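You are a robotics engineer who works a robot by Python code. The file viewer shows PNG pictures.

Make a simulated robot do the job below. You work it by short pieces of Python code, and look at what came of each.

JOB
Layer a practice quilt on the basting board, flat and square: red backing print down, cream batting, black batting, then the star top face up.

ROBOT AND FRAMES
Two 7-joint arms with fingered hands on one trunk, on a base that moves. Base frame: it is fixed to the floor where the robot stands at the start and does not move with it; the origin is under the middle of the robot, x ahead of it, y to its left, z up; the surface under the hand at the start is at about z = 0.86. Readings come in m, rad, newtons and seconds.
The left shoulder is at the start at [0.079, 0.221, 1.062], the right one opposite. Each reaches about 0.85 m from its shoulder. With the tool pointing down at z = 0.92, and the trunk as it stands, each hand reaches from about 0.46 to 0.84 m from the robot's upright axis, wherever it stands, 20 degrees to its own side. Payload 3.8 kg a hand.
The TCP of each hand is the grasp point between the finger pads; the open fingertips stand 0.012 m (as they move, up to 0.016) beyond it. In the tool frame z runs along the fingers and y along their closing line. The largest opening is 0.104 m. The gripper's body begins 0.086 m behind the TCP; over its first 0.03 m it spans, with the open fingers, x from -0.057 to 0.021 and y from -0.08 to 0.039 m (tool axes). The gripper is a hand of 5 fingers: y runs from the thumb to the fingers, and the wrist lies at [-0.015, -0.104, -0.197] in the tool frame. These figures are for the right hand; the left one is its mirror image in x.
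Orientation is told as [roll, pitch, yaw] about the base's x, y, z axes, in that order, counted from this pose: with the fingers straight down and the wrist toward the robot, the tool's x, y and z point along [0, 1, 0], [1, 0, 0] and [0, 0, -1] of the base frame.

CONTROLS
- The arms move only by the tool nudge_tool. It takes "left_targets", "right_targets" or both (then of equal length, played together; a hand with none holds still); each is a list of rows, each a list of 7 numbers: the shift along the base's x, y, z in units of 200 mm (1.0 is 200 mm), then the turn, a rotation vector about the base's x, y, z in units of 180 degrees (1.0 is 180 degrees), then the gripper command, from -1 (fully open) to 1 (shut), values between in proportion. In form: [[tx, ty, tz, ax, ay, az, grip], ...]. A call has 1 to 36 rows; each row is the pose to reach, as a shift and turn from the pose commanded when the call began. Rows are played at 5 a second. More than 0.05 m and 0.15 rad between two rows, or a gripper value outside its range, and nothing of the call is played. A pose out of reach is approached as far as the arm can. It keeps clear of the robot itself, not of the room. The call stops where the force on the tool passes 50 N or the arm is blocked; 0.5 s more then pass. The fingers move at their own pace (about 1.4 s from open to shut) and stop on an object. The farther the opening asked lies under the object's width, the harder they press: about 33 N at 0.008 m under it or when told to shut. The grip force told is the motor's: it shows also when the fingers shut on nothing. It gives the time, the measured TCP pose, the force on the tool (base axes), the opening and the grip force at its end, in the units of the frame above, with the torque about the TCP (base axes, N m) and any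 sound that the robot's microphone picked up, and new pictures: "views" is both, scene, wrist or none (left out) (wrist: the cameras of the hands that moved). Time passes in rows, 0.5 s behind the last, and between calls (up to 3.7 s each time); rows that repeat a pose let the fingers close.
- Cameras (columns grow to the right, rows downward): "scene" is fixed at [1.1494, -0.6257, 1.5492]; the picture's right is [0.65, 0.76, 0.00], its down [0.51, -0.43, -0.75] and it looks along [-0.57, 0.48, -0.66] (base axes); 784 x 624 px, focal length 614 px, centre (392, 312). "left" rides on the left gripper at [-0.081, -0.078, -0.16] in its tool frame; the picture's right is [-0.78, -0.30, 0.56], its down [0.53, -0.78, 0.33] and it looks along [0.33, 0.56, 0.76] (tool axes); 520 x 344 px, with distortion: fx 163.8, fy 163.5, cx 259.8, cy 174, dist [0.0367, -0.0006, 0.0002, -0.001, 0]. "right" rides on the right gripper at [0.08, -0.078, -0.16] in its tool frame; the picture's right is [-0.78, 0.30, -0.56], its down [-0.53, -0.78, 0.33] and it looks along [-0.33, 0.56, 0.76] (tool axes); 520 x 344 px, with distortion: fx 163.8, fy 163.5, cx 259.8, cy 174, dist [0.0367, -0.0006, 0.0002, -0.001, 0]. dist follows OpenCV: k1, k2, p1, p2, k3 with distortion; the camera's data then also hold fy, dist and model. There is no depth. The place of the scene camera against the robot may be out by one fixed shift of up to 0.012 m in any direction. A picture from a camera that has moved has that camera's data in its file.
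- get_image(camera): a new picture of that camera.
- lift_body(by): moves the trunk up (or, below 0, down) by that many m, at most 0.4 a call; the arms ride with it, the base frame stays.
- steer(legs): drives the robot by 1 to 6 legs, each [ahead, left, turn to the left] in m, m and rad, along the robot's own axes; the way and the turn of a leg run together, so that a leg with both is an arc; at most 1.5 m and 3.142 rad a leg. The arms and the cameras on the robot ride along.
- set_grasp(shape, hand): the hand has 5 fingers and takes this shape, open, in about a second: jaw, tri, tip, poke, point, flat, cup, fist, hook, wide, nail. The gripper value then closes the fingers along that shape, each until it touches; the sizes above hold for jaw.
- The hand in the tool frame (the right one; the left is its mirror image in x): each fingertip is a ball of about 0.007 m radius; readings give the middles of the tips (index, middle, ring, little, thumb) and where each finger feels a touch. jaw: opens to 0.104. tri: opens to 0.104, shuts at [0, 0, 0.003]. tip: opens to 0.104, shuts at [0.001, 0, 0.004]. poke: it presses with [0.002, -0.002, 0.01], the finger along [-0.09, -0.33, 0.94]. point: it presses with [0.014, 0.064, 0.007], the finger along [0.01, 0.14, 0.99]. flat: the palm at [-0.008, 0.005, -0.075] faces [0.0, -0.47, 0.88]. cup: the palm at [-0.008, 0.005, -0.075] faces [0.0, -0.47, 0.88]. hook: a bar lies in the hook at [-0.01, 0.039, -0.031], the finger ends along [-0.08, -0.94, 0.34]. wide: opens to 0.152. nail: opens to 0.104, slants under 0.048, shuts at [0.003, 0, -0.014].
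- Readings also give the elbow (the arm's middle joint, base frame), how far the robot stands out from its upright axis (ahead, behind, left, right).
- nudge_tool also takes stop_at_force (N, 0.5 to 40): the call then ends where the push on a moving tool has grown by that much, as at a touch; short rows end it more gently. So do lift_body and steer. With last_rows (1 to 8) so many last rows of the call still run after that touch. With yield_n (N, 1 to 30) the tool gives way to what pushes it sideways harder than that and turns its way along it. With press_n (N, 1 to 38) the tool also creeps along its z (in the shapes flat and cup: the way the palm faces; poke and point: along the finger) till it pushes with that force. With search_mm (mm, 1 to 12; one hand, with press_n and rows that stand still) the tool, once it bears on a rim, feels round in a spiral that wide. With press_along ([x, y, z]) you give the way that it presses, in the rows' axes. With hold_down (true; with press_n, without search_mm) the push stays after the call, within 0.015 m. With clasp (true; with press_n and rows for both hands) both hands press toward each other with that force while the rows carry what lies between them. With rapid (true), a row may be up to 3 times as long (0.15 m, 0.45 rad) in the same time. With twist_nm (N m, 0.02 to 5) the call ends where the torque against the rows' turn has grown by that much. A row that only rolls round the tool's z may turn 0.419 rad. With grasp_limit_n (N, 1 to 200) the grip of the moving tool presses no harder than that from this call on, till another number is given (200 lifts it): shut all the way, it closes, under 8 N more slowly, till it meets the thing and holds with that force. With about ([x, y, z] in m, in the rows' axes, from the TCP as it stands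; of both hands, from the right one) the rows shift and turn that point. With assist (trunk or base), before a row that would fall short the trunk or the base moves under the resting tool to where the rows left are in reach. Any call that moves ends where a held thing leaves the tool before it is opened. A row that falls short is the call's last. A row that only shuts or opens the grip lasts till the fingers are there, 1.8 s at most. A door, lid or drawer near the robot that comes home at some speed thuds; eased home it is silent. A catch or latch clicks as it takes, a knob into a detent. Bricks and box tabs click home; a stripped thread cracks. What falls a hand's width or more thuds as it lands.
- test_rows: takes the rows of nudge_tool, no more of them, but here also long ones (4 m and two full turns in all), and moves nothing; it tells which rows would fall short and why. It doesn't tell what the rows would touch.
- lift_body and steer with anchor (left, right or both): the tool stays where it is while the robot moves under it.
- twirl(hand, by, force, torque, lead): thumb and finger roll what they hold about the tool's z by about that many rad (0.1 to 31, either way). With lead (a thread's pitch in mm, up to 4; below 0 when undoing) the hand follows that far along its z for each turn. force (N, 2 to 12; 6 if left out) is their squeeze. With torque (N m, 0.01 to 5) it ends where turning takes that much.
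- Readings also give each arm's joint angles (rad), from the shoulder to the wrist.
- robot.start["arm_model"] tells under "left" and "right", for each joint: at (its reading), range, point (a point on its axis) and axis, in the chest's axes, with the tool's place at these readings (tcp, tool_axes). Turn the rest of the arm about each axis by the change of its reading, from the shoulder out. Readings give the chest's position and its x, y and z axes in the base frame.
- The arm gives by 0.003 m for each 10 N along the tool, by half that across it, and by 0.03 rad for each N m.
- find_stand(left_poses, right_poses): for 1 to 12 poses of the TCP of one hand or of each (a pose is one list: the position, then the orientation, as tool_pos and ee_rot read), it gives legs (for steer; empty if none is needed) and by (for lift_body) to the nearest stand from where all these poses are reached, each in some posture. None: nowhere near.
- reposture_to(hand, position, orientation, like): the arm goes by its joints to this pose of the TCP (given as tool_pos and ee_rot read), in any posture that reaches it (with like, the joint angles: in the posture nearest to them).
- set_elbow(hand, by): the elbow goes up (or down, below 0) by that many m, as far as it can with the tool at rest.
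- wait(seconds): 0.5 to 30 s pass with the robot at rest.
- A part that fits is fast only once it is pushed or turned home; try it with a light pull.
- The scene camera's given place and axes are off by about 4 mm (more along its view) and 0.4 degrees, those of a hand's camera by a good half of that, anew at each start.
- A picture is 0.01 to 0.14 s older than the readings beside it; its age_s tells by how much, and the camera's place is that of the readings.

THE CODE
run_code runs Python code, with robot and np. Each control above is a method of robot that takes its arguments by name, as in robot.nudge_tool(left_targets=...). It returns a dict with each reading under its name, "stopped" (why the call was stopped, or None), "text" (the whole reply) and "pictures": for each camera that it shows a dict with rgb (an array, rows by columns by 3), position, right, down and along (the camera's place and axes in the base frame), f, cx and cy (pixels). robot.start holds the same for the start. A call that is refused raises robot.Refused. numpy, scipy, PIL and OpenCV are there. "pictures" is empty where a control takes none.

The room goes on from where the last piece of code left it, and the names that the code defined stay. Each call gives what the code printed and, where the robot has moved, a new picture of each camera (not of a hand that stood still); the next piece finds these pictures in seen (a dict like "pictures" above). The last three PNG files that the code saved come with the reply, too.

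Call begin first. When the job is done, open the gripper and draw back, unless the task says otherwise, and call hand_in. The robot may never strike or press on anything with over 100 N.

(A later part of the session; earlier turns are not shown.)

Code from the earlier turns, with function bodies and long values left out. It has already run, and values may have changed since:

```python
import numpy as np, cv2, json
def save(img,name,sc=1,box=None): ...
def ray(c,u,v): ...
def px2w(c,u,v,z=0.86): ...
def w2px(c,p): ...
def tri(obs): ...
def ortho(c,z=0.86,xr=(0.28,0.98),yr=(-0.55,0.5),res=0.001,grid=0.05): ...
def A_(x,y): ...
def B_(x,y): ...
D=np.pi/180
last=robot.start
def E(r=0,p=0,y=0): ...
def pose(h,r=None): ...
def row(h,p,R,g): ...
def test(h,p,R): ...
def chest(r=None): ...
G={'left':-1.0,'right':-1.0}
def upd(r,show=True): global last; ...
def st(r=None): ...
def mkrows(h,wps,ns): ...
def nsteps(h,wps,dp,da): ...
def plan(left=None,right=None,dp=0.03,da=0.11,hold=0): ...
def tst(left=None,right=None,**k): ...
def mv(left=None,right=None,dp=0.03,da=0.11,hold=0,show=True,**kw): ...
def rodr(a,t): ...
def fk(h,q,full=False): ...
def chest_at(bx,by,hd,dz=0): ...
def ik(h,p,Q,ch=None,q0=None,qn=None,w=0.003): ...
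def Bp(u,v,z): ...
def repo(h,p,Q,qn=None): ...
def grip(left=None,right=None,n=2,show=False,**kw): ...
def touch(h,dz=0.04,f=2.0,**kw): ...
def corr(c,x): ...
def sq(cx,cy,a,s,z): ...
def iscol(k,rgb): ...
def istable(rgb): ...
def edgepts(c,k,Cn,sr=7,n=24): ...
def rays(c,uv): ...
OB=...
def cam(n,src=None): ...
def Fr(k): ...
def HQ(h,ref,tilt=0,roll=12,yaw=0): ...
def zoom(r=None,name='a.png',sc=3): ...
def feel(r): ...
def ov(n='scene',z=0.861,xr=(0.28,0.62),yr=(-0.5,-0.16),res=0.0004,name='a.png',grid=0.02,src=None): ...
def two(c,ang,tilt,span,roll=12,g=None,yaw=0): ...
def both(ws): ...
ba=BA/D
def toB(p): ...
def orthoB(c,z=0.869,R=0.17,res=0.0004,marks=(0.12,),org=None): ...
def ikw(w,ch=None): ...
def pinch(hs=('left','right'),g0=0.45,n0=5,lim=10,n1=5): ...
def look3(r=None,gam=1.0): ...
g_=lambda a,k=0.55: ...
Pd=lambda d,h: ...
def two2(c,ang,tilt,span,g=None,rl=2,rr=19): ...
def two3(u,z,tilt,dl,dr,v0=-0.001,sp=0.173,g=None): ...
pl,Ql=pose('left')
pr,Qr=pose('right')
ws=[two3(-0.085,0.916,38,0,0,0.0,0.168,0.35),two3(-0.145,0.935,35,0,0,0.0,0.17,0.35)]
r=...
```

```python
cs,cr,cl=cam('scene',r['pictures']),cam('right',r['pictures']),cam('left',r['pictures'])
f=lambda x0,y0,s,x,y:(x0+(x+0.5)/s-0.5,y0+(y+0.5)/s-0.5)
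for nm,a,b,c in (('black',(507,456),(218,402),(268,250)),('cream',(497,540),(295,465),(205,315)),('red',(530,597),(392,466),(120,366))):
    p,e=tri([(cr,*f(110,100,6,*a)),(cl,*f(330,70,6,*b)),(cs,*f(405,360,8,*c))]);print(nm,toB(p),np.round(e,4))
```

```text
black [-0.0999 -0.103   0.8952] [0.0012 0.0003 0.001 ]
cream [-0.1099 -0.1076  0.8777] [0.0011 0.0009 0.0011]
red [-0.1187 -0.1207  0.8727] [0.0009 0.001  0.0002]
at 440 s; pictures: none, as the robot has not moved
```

```python
QP=HQ('right',ba+40,0,0)
r=mv(left=(Bp(-0.17,0.08,0.94),HQ('left',ba,20,10),0.4),right=(Bp(-0.10,-0.13,0.94),HQ('right',ba+20,5,10),0.4),dp=0.02)
r=grip(right=1,n=4,grasp_limit_n=4);feel(r)
w=[(Bp(-0.072,-0.072,0.93),QP,1),(Bp(-0.072,-0.072,0.899),QP,1)]
t=tst(right=w);print(t)
if t.startswith('every'):
    r=mv(right=w,dp=0.012,hold=2)
    r=mv(right=(Bp(-0.094,-0.094,0.897),QP,1),dp=0.003,hold=2,views='both');print(toB(pose('right')[0]))
    save(g_(r['pictures']['right']['rgb'],0.6),'b.png',6,(170,130,340,280))
    save(g_(robot.get_image(camera='left')['pictures']['left']['rgb'],0.6),'a.png',6,(300,60,470,210))
```

```text
t 442.3 stopped: None
   left [ 0.6361 -0.0536  0.9405] [-10.1 -19.9  20.2] F [0.6, 0.8, 0.3] w 0.0311 gf 0.0 q [ 1.67  0.28 -1.4   1.85  0.47 -1.62  1.61]
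   right [ 0.7779 -0.2219  0.9411] [10.1 -5.3 40.5] F [0.1, -0.5, -0.5] w 0.0331 gf 0.1 q [ 1.62  0.93 -1.12  1.28  1.67 -1.12 -0.17]
   left idx [-0.0087, 0.022, 0.0042] th [-0.0004, -0.0244, 0.0034] touch None mean [-0.02, 0.21, -0.02]
   right idx [0.0024, 0.0039, 0.0051] th [0.0002, -0.0063, 0.003] touch None mean [0.01, 0.11, 0.03]
every row is in reach
t 447.4 stopped: None
   left [ 0.636  -0.0535  0.9406] [-10.1 -19.9  20.2] F [-0.5, -0.7, 0.3] w 0.0311 gf 0.0 q [ 1.67  0.28 -1.4   1.85  0.47 -1.62  1.61]
   right [ 0.7827 -0.1614  0.8971] [ 0.1  0.3 60.7] F [-0.1, 0.4, 0.3] w 0.0 gf 4.3 q [ 1.62  0.7  -1.15  1.11  1.62 -1.2  -0.51]
t 450.1 stopped: None
   left [ 0.636  -0.0535  0.9405] [-10.1 -19.9  20.2] F [0.4, 0.1, 0.3] w 0.0311 gf 0.3 q [ 1.66  0.28 -1.4   1.85  0.47 -1.61  1.61]
   right [ 0.7688 -0.1899  0.8984] [ 0.2  0.2 60. ] F [1.2, -1.1, 0.9] w 0.0 gf 4.0 q [ 1.61  0.81 -1.16  1.22  1.65 -1.2  -0.5 ]
[-0.0946 -0.0941  0.8984]
at 450 s; pictures: scene, right, left, b.png, a.png
```

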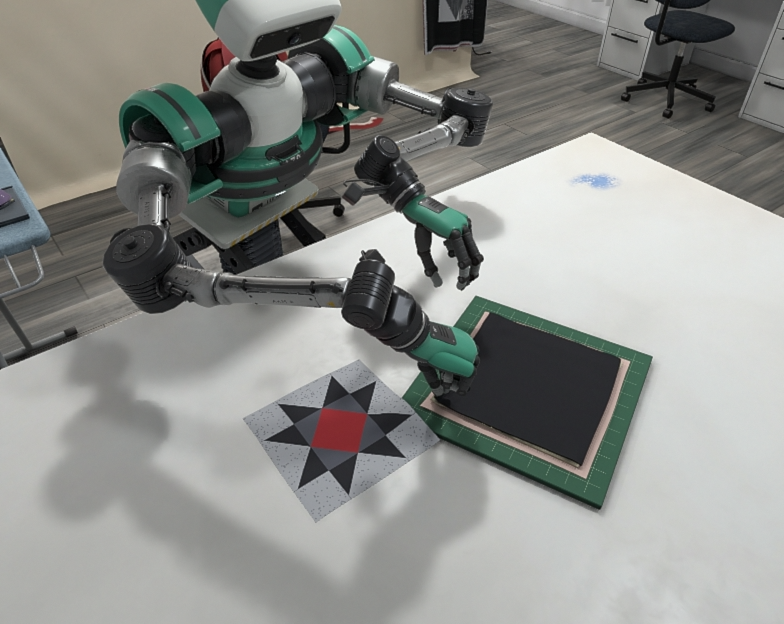

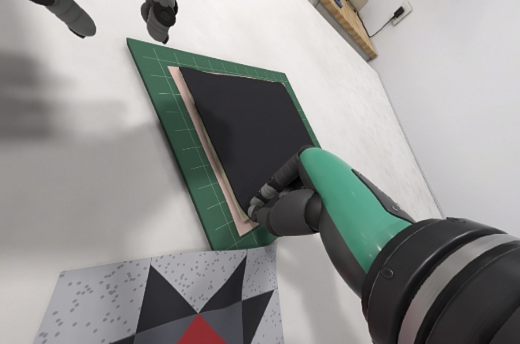

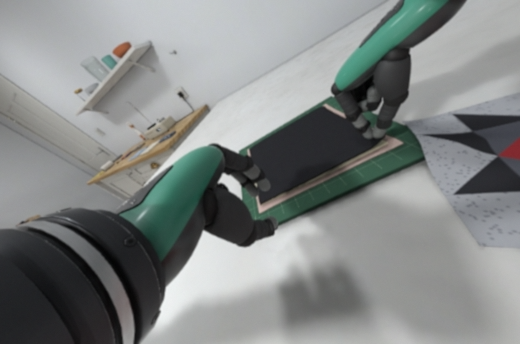

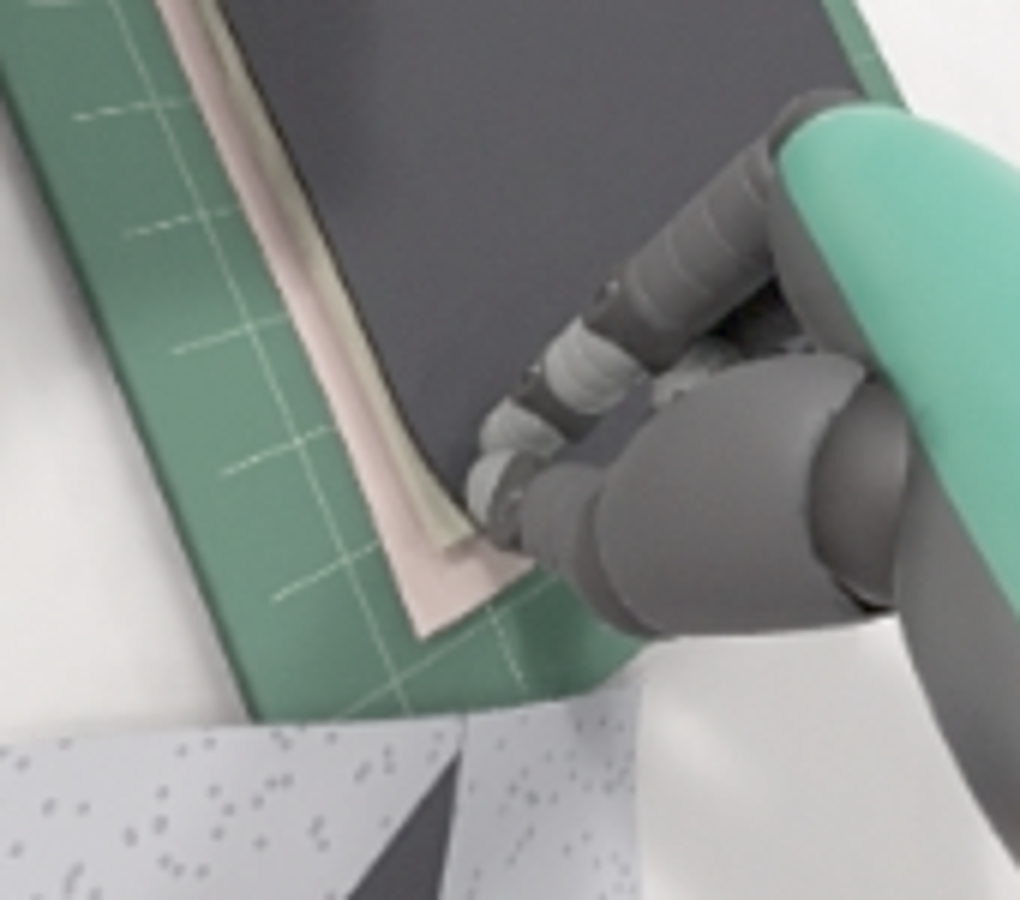

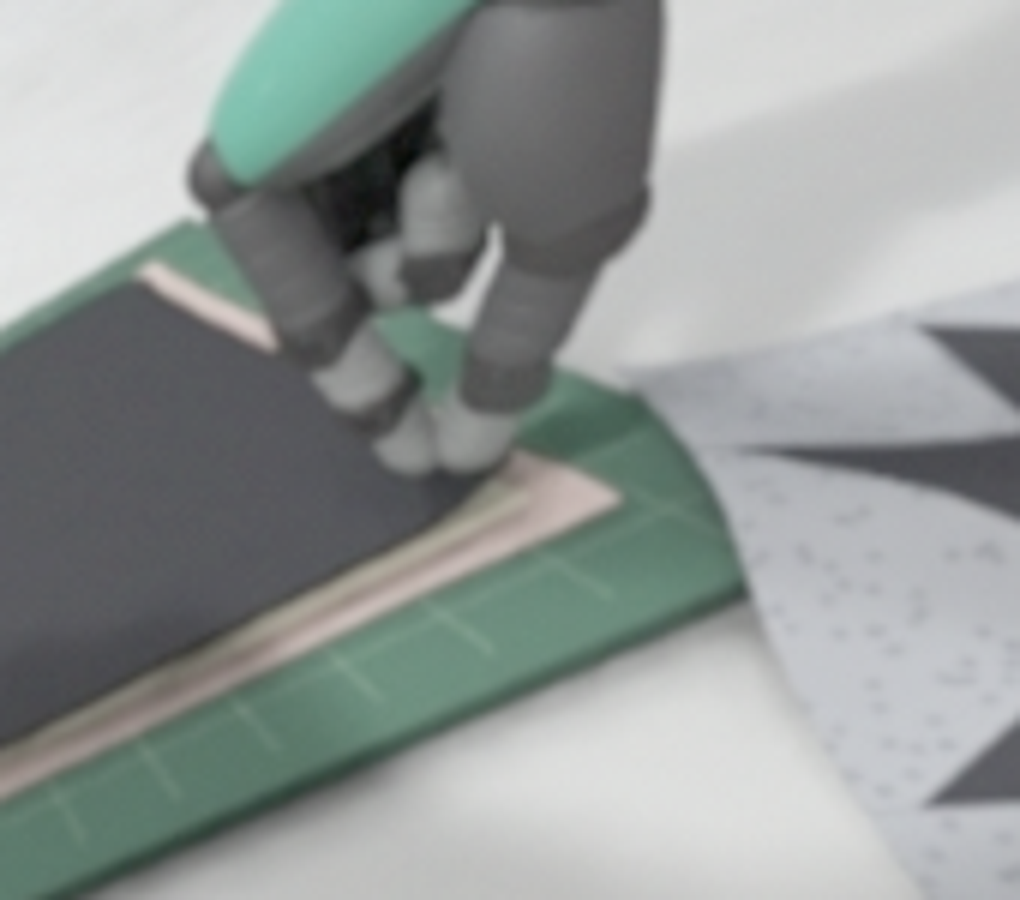

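```python
r=mv(right=(Bp(-0.096,-0.096,0.893),QP,1),dp=0.002,hold=1,show=False)
r=grip(right=1,n=10,show=True,press_n=6,press_along=[0,0,-1],hold_down=True,views='both');feel(r);print(toB(pose('right')[0]))
save(g_(robot.get_image(camera='left')['pictures']['left']['rgb'],0.6),'a.png',6,(300,60,470,210))
r=upd(robot.wait(seconds=20));feel(r)
p,Q=pose('right')
r=mv(right=[(p+[0,0,0.012],Q,1),(p+[0,0,0.035],Q,1)],dp=0.003,hold=1)
r=mv(right=(Bp(-0.13,-0.20,0.94),HQ('right',ba+10,15,25),1),dp=0.015,hold=3,views='both')
r['pictures'].update(robot.get_image(camera='left')['pictures'])
save(g_(r['pictures']['left']['rgb'],0.6),'b.png',6,(300,60,470,210))
save(g_(r['pictures']['scene']['rgb'],0.6),'c.png',8,(405,360,515,450))
```

```text
t 454.2 stopped: None
   left [ 0.6357 -0.0523  0.9406] [-10.1 -20.1  20.2] F [0.4, 0.1, 0.4] w 0.0311 gf 0.2 q [ 1.66  0.28 -1.4   1.85  0.47 -1.61  1.61]
   right [ 0.7673 -0.194   0.8859] [-0.1 -0.5 60.5] F [0.1, -0.5, 7.5] w 0.0 gf 4.1 q [ 1.57  0.82 -1.15  1.23  1.65 -1.17 -0.53]
   left idx [-0.0087, 0.022, 0.0042] th [-0.0004, -0.0244, 0.0034] touch None mean [-0.01, -0.14, -0.05]
   right idx [0.0021, 0.003, 0.004] th [-0.0002, -0.006, 0.0026] touch None mean [0.04, -0.29, 3.64]
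[-0.0974 -0.0974  0.8859]
t 474.2 stopped: None
   left [ 0.6357 -0.0524  0.9407] [-10.1 -20.1  20.2] F [-0.1, 0.4, -0.3] w 0.0311 gf 0.0 q [ 1.66  0.28 -1.4   1.85  0.47 -1.61  1.61]
   right [ 0.7673 -0.1939  0.8861] [-0.1 -0.4 60.5] F [-0.9, -0.4, 5.4] w 0.0 gf 3.4 q [ 1.57  0.82 -1.15  1.23  1.65 -1.17 -0.53]
   left idx [-0.0087, 0.022, 0.0042] th [-0.0004, -0.0244, 0.0034] touch None mean [0.01, -0.02, 0.02]
   right idx [0.0021, 0.003, 0.004] th [-0.0002, -0.006, 0.0026] touch None mean [-0.02, -0.55, 5.64]
t 477.1 stopped: None
   left [ 0.6362 -0.0524  0.9403] [-10.1 -19.9  20.2] F [-0.9, -0.7, 1.2] w 0.0311 gf 0.1 q [ 1.66  0.28 -1.4   1.85  0.47 -1.62  1.61]
   right [ 0.767  -0.1951  0.9164] [-0.1 -0.3 60.6] F [0.3, 0.4, 0.5] w 0.0 gf 4.0 q [ 1.62  0.82 -1.13  1.22  1.65 -1.23 -0.51]
t 479.4 stopped: None
   left [ 0.6362 -0.0525  0.9405] [-10.1 -19.9  20.2] F [-0.1, -0.1, 0.6] w 0.0311 gf 0.0 q [ 1.67  0.28 -1.4   1.85  0.47 -1.62  1.61]
   right [ 0.7722 -0.3002  0.9402] [ 24.8 -15.1  30.4] F [0.1, 0.8, -0.3] w 0.0 gf 4.1 q [ 1.4   1.15 -0.96  1.28  2.01 -0.98 -0.31]
at 479 s; pictures: scene, right, a.png, b.png, c.png
```

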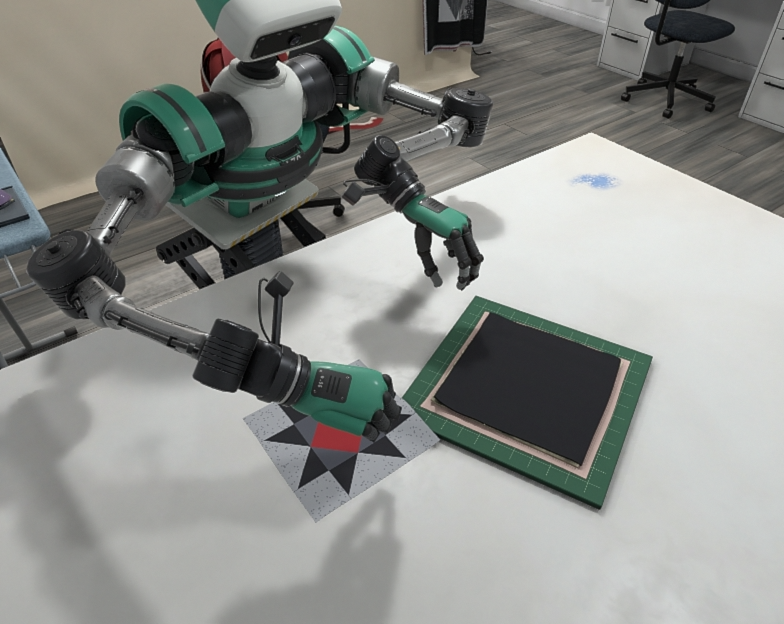

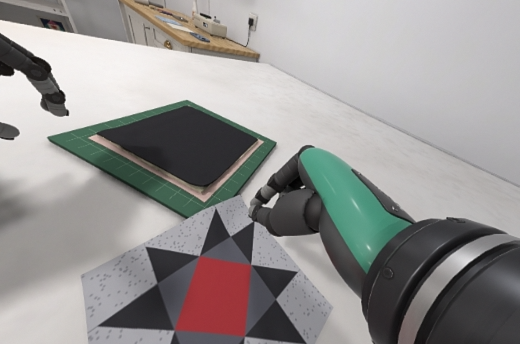

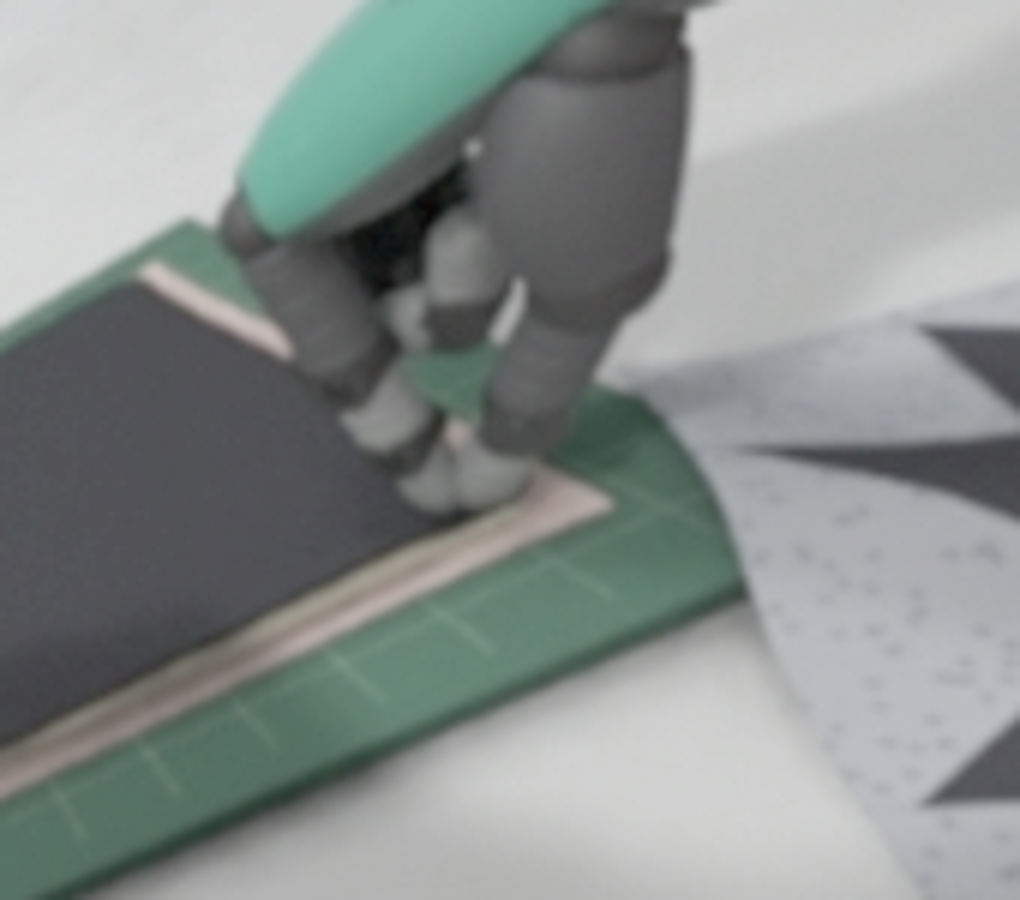

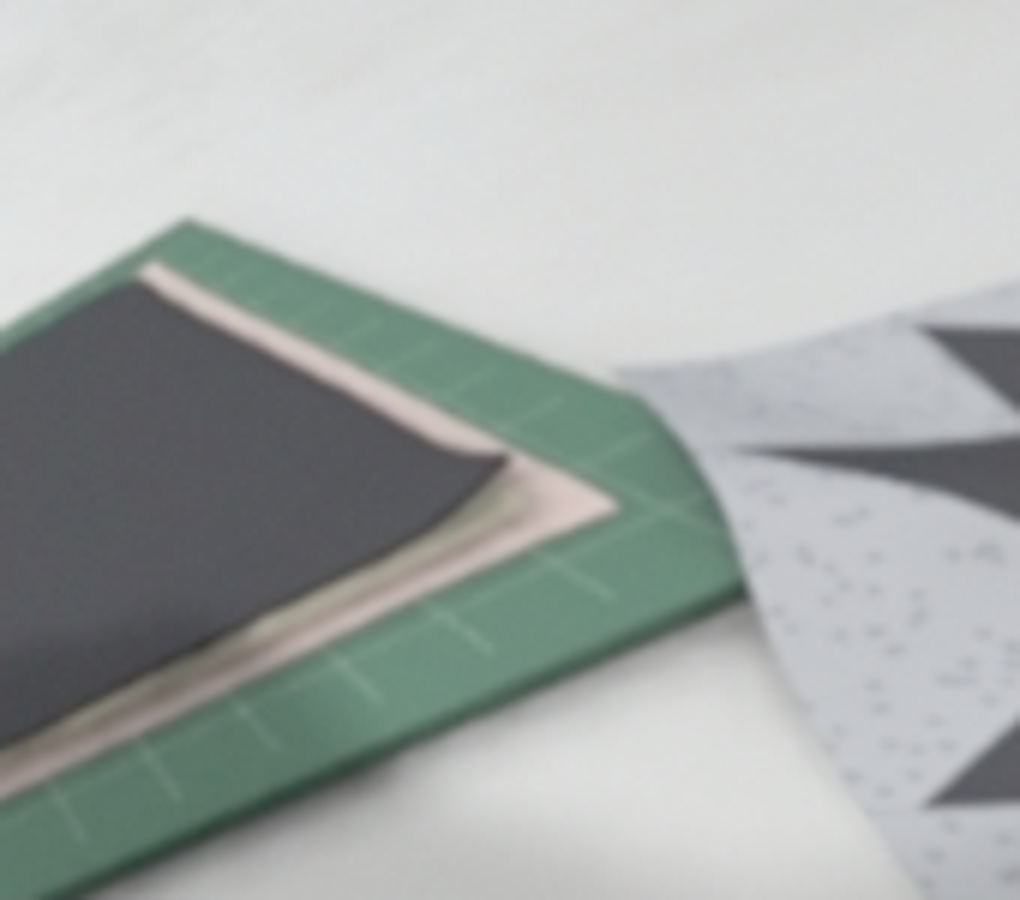

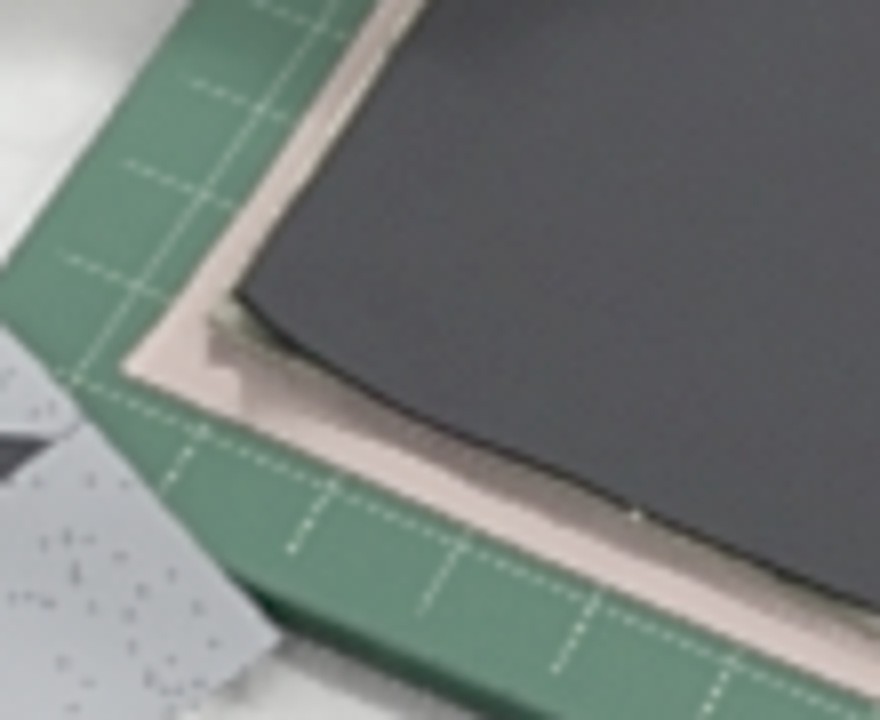

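```python
cs,cl=cam('scene',r['pictures']),cam('left',r['pictures'])
p,e=tri([(cl,*f(300,60,6,512,456)),(cs,*f(405,360,8,232,293))]);print(toB(p),e)
def presspt(u,v,Q,secs=25,N=8,frm=(0.012,0.012),h='right'):
    r=mv(**{h:[(Bp(u+frm[0],v+frm[1],0.93),Q,1),(Bp(u+frm[0],v+frm[1],0.90),Q,1)]},dp=0.012,hold=1,show=False)
    r=mv(**{h:[(Bp(u,v,0.897),Q,1),(Bp(u,v,0.892),Q,1)]},dp=0.003,hold=1,show=False)
    r=grip(**{h:1},n=10,press_n=N,press_along=[0,0,-1],hold_down=True);print(toB(pose(h)[0]),r[h+'_wrist_force'],r['stopped'])
    r=upd(robot.wait(seconds=secs),False);print(r[h+'_mean force'])
    p,Q=pose(h)
    return mv(**{h:[(p+[0,0,0.012],Q,1),(p+[0,0,0.04],Q,1)]},dp=0.003,hold=1,show=False)
presspt(-0.092,-0.094,QP,30,10)
r=mv(right=(Bp(-0.13,-0.20,0.94),HQ('right',ba+10,15,25),1),dp=0.015,hold=3,views='both')
r['pictures'].update(robot.get_image(camera='left')['pictures'])
save(g_(r['pictures']['left']['rgb'],0.6),'b.png',6,(300,60,470,210))
save(g_(r['pictures']['scene']['rgb'],0.6),'c.png',8,(405,360,515,450))
save(g_(orthoB(cam('scene',r['pictures']),z=0.876,marks=(0.11,)),0.7),'a.png')
```

```text
[-0.1043 -0.1067  0.8864] [np.float64(7.155821091619041e-06), np.float64(7.155821091637865e-06)]
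[-0.0914 -0.0946  0.8862] [0.8, -0.6, 9.9] None
[1.31, 0.01, 9.38]
t 522.5 stopped: None
   left [ 0.6366 -0.0521  0.9409] [-10.1 -20.1  20.3] F [0.4, -0.6, 0.1] w 0.0311 gf 0.1 q [ 1.66  0.28 -1.4   1.85  0.46 -1.61  1.61]
   right [ 0.7733 -0.3002  0.9422] [ 25.2 -15.3  30.4] F [-0.2, 0.1, 0.7] w 0.0 gf 3.9 q [ 1.36  1.13 -0.91  1.27  2.   -0.99 -0.31]
at 523 s; pictures: scene, b.png, c.png, a.png
```

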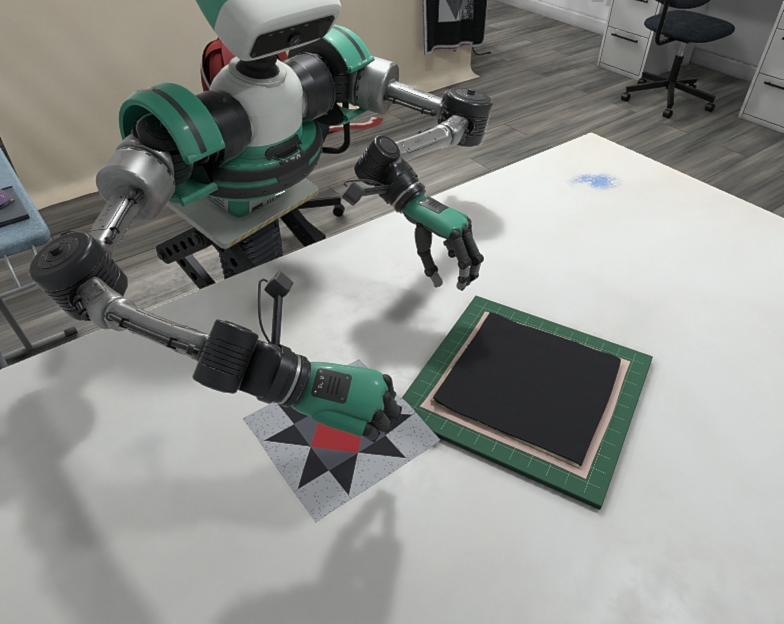

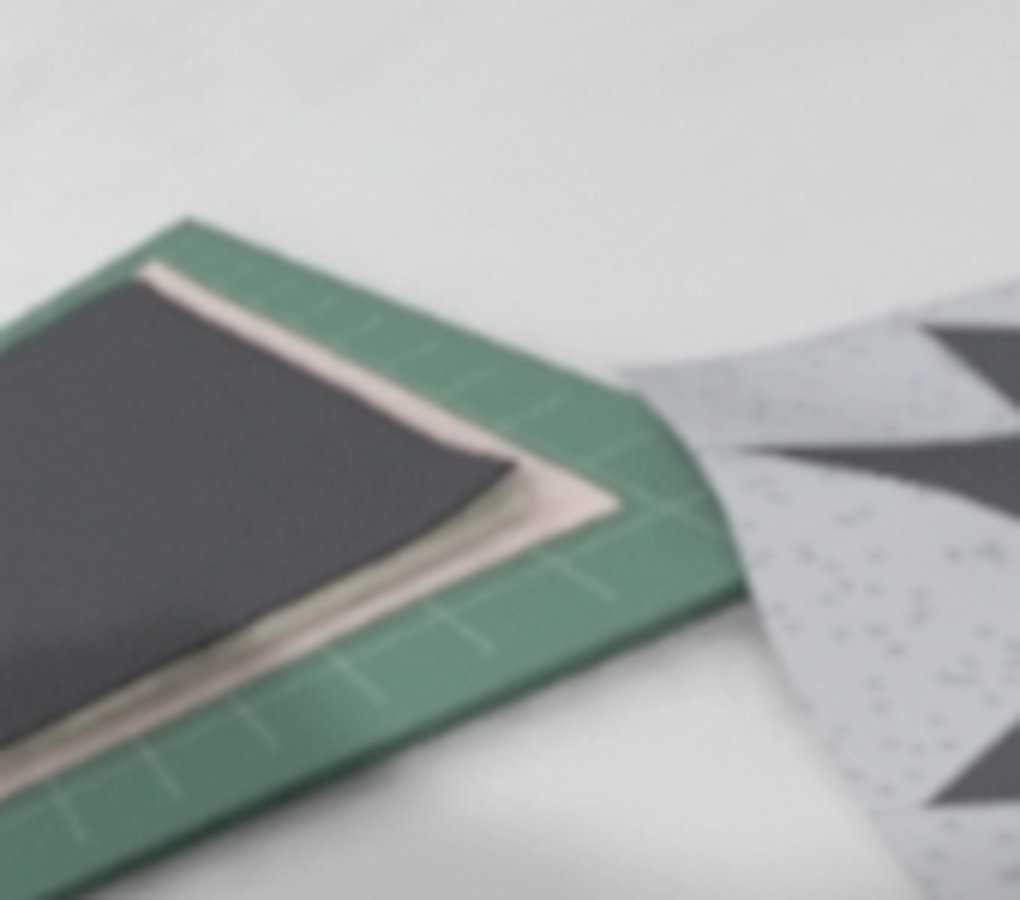

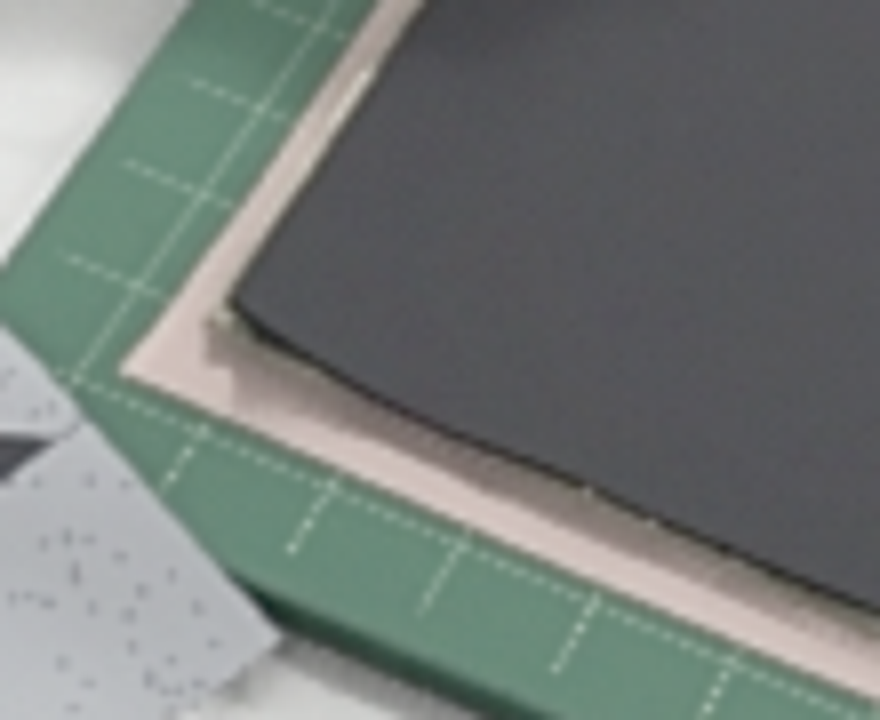

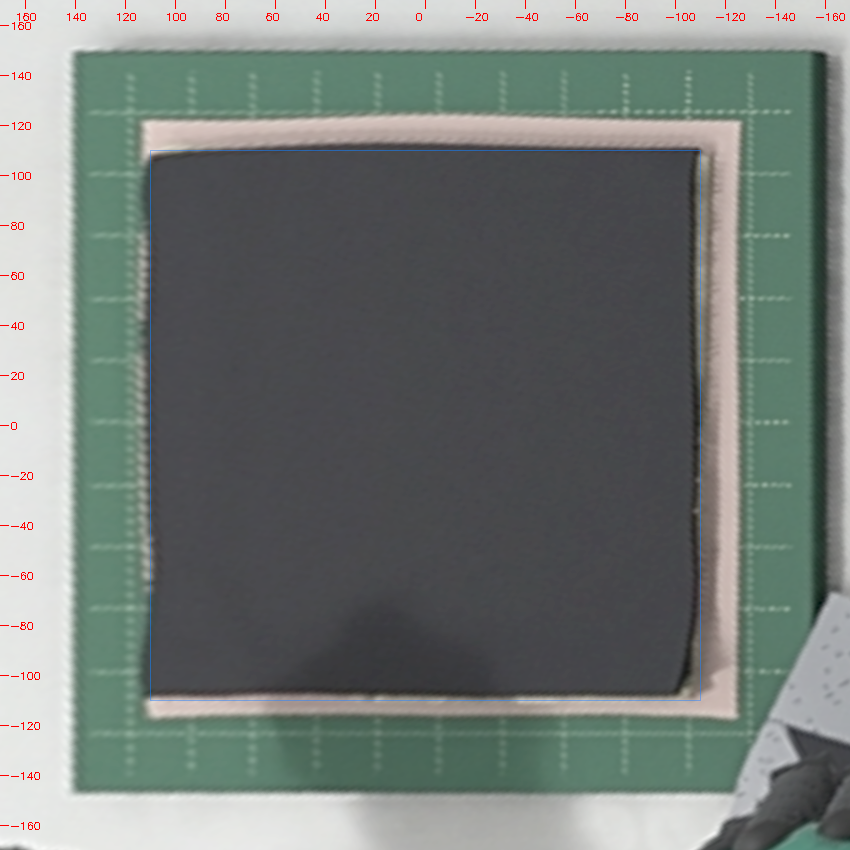

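```python
print(pose('left'),pose('right'),G)
print(OB)
```

```text
(array([ 0.6366, -0.0521,  0.9409]), Rotation.from_matrix(array([[ 0.8811, -0.2846, -0.3776],
                            [ 0.3256,  0.9443,  0.0482],
                            [ 0.3429, -0.1654,  0.9247]]))) (array([ 0.7733, -0.3002,  0.9422]), Rotation.from_matrix(array([[ 0.8322, -0.5543,  0.0094],
                            [ 0.4876,  0.7238, -0.4882],
                            [ 0.2638,  0.4108,  0.8727]]))) {'left': 0.4, 'right': 1.0}
{'red': [np.float64(0.44275701525954236), np.float64(-0.327581687897502), np.float64(-0.0676220236225846), np.float64(0.23948227928489205), 0.8612], 'black': [0.541, 0.209, 0.5707226654021458, np.float64(0.2207173868293431), 0.862], 'cream': [np.float64(0.741221428549972), np.float64(0.24866840157738476), np.float64(-0.06615284668383903), np.float64(0.22192916017792494), 0.862], 'board': [np.float64(0.8246730547175379), np.float64(-0.06879588498513102), np.float64(0.355742032099213), np.float64(0.3011674428606841), np.float64(0.8678004718006636)]}
at 523 s; pictures: none, as the robot has not moved
```

```python
save(seen['scene']['rgb'],'a.png',1.5)
save(ortho(cam('scene'),0.861,(0.52,0.92),(-0.52,-0.12),0.0005,0.05),'b.png')
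```

```text
at 523 s; pictures: a.png, b.png
```

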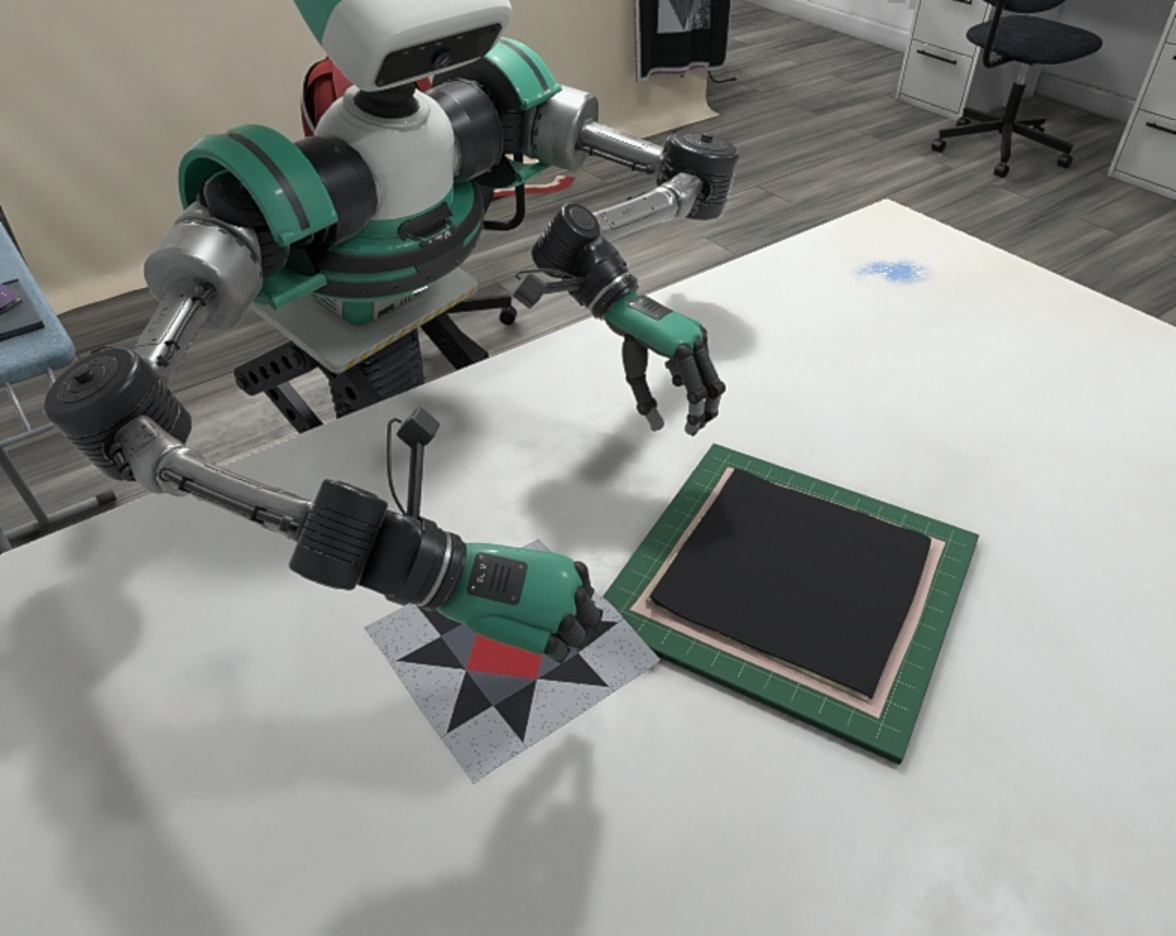

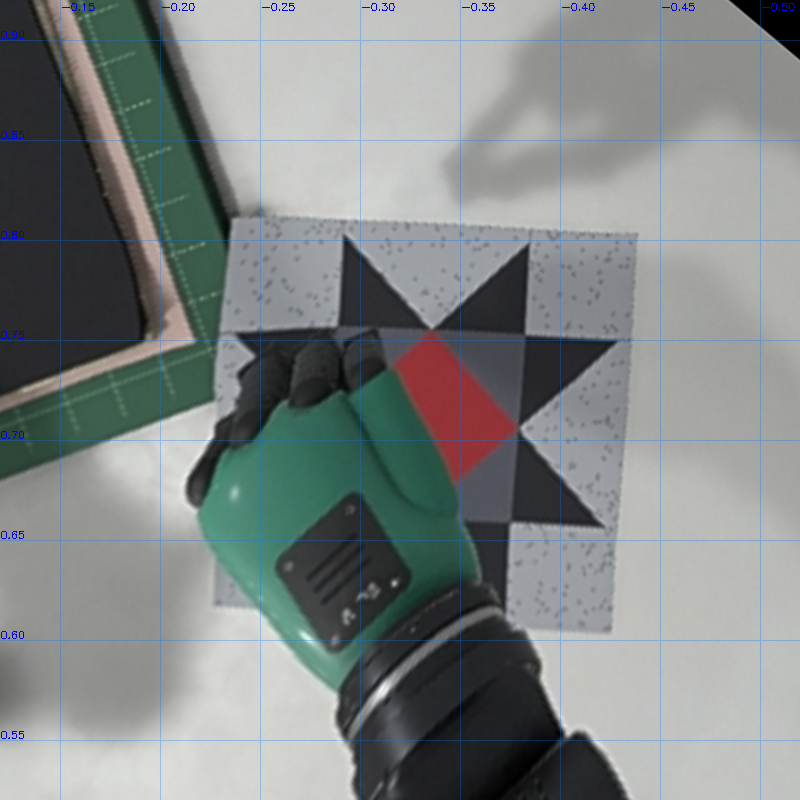

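```python
OB['star']=[0.710,-0.3328,-3.8*D,0.2,0.861]
S=Fr('star');sa=-3.8
print(last['right_elbow'] if 'right_elbow' in last else [k for k in last])
for yaw in (15,20,25):
    w1=two(S(-0.072,0,0.95),sa,0,0.158,2,0.42,yaw);w2=two(S(-0.072,0,0.877),sa,0,0.158,2,0.42,yaw)
    w3=two(S(-0.03,-0.005,0.98),sa,25,0.154,2,0.42,yaw);w4=two(S(0.02,-0.01,1.10),sa,45,0.154,2,0.42,yaw)
    w5=two(Bp(0.10,0,1.09),ba,47,0.154,2,0.42,yaw);w6=two(Bp(0.10,0,1.04),ba,47,0.154,2,0.42,yaw);w7=two(Bp(-0.05,0,0.91),ba,0,0.154,2,0.42,yaw)
    print(yaw,tst(**both([w1,w2,w3,w4,w5,w6,w7]),dp=0.08,da=0.3))
```

```text
[0.3772, -0.5176, 1.0255]
15 every row is in reach
20 every row is in reach
25 every row is in reach
at 523 s; pictures: scene
```

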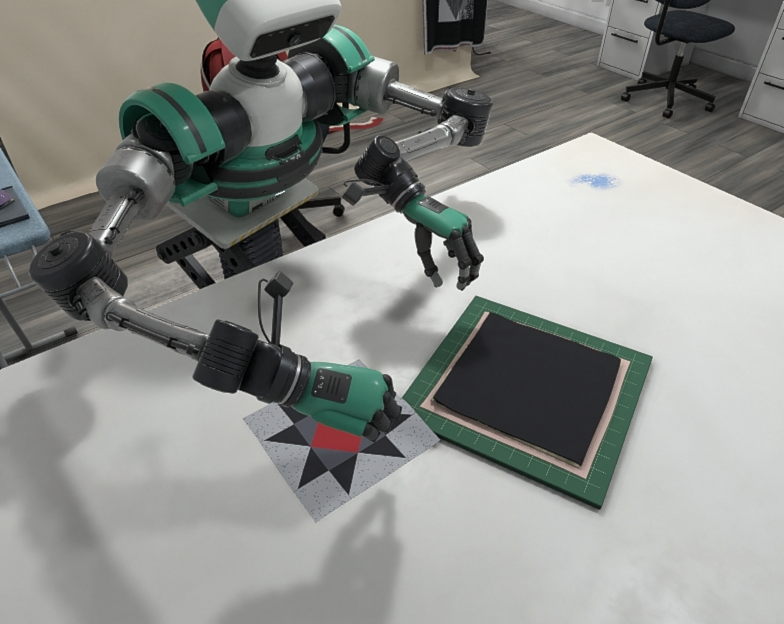

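```python
YW=18
w=two(S(-0.072,0,0.95),sa,0,0.158,2,0.42,YW)
r=mv(right=[(w[1][0]+[0,-0.01,0.01],w[1][1],0.42)],show=False,grasp_limit_n=9)
r=upd(robot.set_grasp(shape='tri',hand='right'),False);G['right']=-1
r=grip(right=0.42,n=4)
r=mv(left=[w[0]],right=[w[1]],dp=0.02,hold=1,views='both')
print(r['left_elbow'],r['right_elbow'])
look3(r)
```

```text
t 530.4 stopped: None
   left [ 0.6432 -0.2478  0.9504] [ -1.9   0.1 -21.8] F [0.0, -0.7, -0.6] w 0.0306 gf 0.1 q [ 1.95 -0.28 -1.48  1.03  1.24 -1.19  0.79]
   right [ 0.6325 -0.4061  0.9519] [ 2.1  0.3 14.2] F [0.4, -0.1, 0.4] w 0.0311 gf 0.1 q [ 1.41  1.72 -0.97  1.98  1.57 -1.11  0.29]
[0.3778, 0.0867, 1.106] [0.2412, -0.5898, 1.0885]
at 530 s; pictures: scene, right, left, b.png, c.png
```

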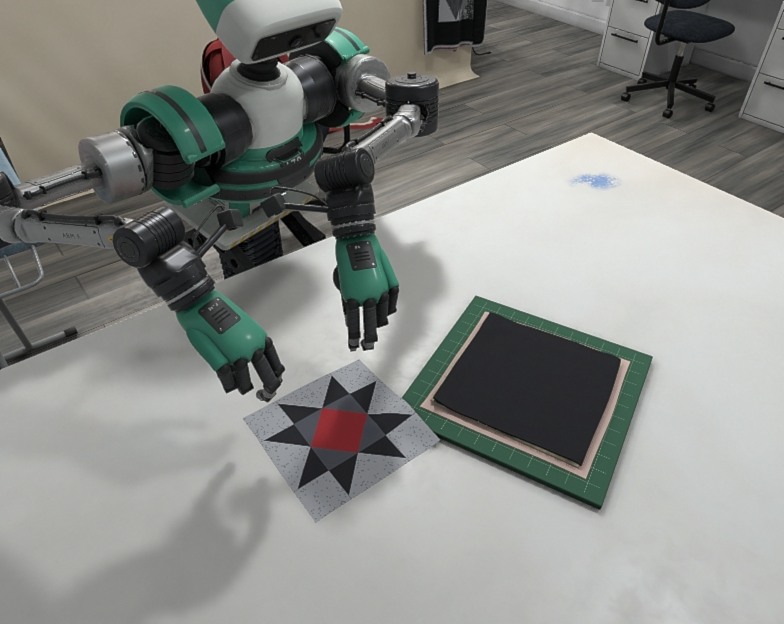

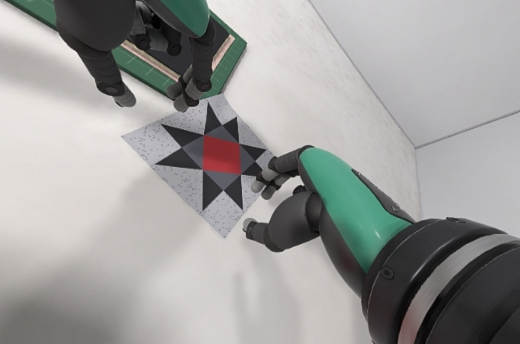

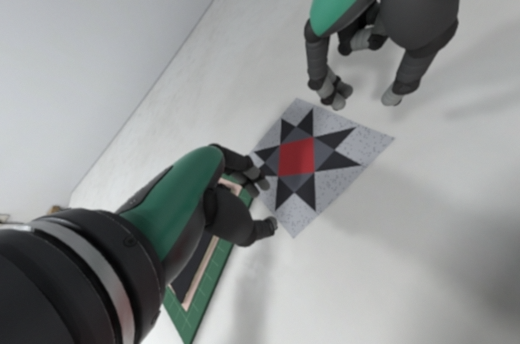

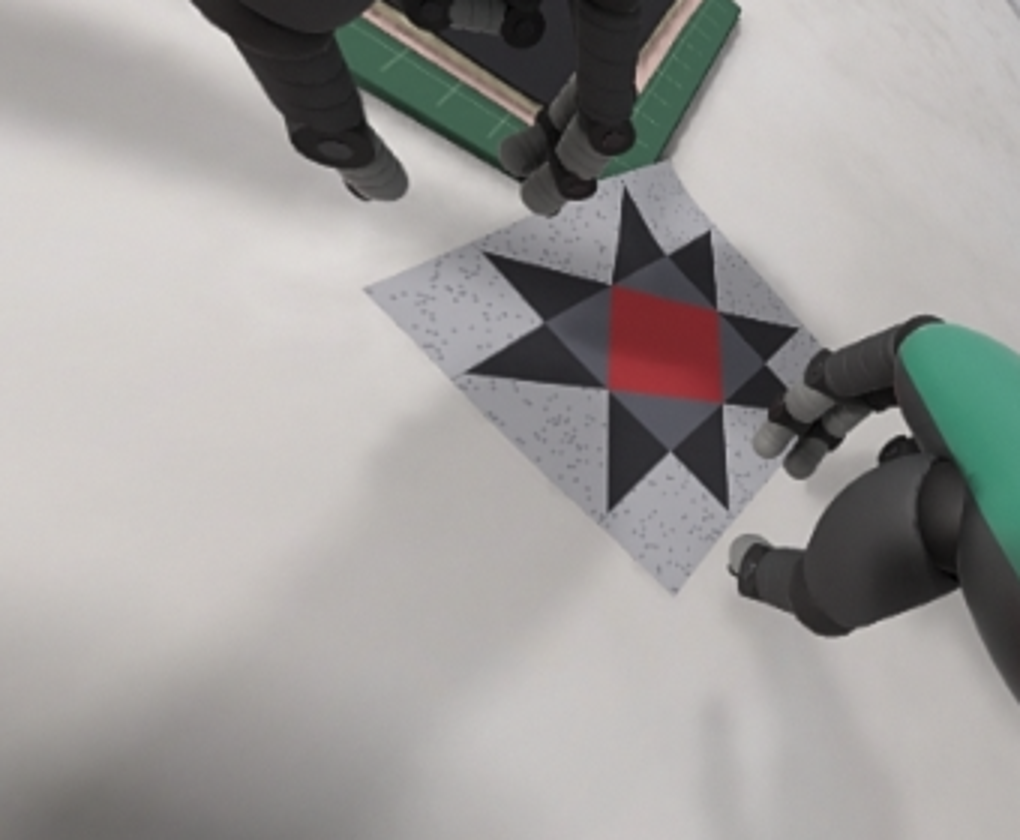

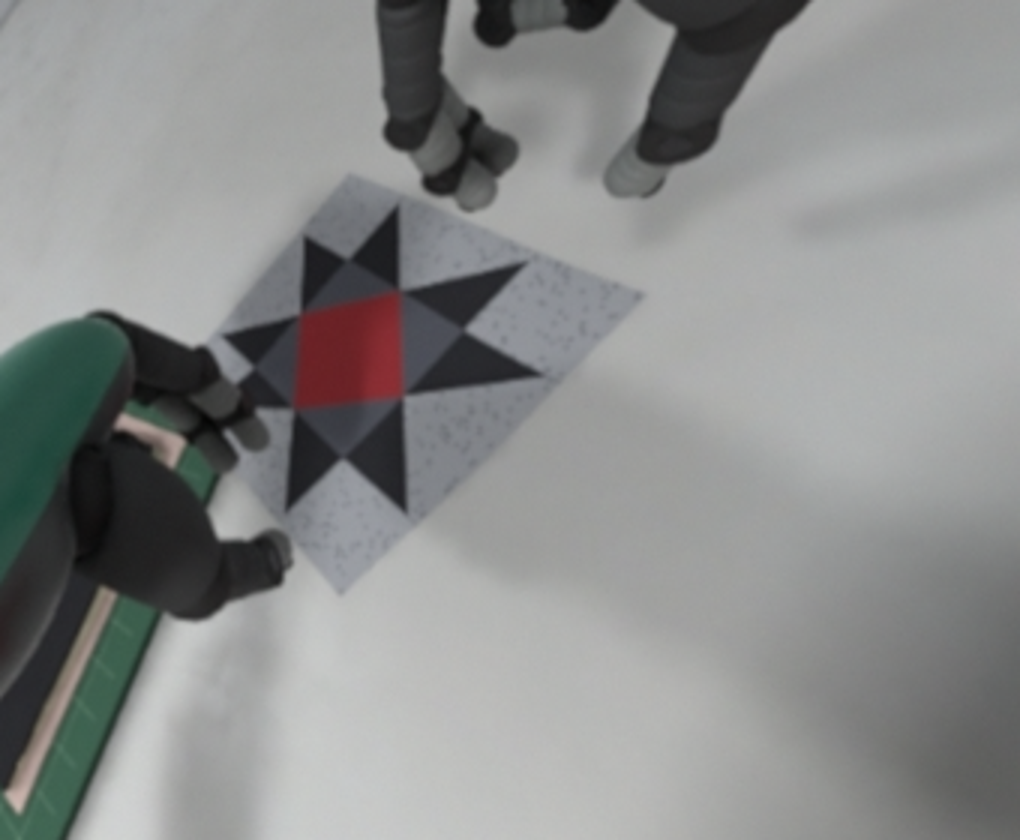

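```python
cr,cl=cam('right'),cam('left')
def toS(p):
    cx,cy,a=OB['star'][:3];d=np.array(p[:2])-[cx,cy]
    return np.round([d@[np.cos(a),np.sin(a)],d@[-np.sin(a),np.cos(a)],p[2]],4)
print(toS(px2w(cr,121.3,136.7,0.861)),toS(px2w(cl,293.7,239,0.861)))
print(toS(px2w(cr,225,238.3,0.861)),toS(px2w(cl,395.7,137.7,0.861)))
print([ (k,last[k]) for k in last if 'tip' in k])
```

```text
[-0.0996  0.0985  0.861 ] [-0.1007  0.1012  0.861 ]
[-0.0996 -0.1     0.861 ] [-0.0996 -0.0982  0.861 ]
[('left_fingertips', [[-0.0087, 0.022, 0.0042], [0.0089, 0.0219, 0.0043], [0.0255, -0.0077, -0.0554], [0.0364, -0.008, -0.0624], [-0.0004, -0.0244, 0.0034]]), ('right_fingertips', [[0.0093, 0.0218, 0.0041], [-0.0096, 0.0214, 0.004], [-0.0258, -0.0062, -0.0551], [-0.0351, -0.0086, -0.0623], [0.0006, -0.0224, 0.0026]])]
at 530 s; pictures: none, as the robot has not moved
```

```python
w1=two(S(-0.072,0,0.89),sa,0,0.158,2,0.42,YW);w2=two(S(-0.072,0,0.877),sa,0,0.158,2,0.42,YW)
r=mv(**both([w1]),dp=0.015,hold=1,show=False)
r=mv(**both([w2]),dp=0.004,hold=2,show=False)
r=grip(0.42,0.42,n=6,press_n=4,press_along=[0,0,-1],grasp_limit_n=9,show=True,views='both')
print(toS(pose('left')[0]),toS(pose('right')[0]));feel(r)
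look3(r)
```

```text
t 535.0 stopped: None
   left [ 0.6442 -0.2503  0.8731] [ -2.1  -0.1 -21.9] F [-0.4, 0.6, 4.2] w 0.0305 gf 0.1 q [ 1.81 -0.26 -1.58  1.06  1.13 -1.07  0.85]
   right [ 0.6322 -0.4064  0.8723] [ 1.7 -0.1 14.2] F [1.1, -0.6, 5.2] w 0.0316 gf 0.2 q [ 1.29  1.74 -1.11  2.02  1.45 -0.86  0.34]
[-0.0711  0.078   0.8731] [-0.0728 -0.0786  0.8723]
   left idx [-0.0087, 0.022, 0.0042] th [-0.0008, -0.0227, 0.0031] touch None mean [-0.36, 0.24, 2.42]
   right idx [0.0093, 0.0218, 0.0041] th [0.0006, -0.0224, 0.0026] touch None mean [0.2, -0.17, 2.33]
at 535 s; pictures: scene, right, left, b.png, c.png
```

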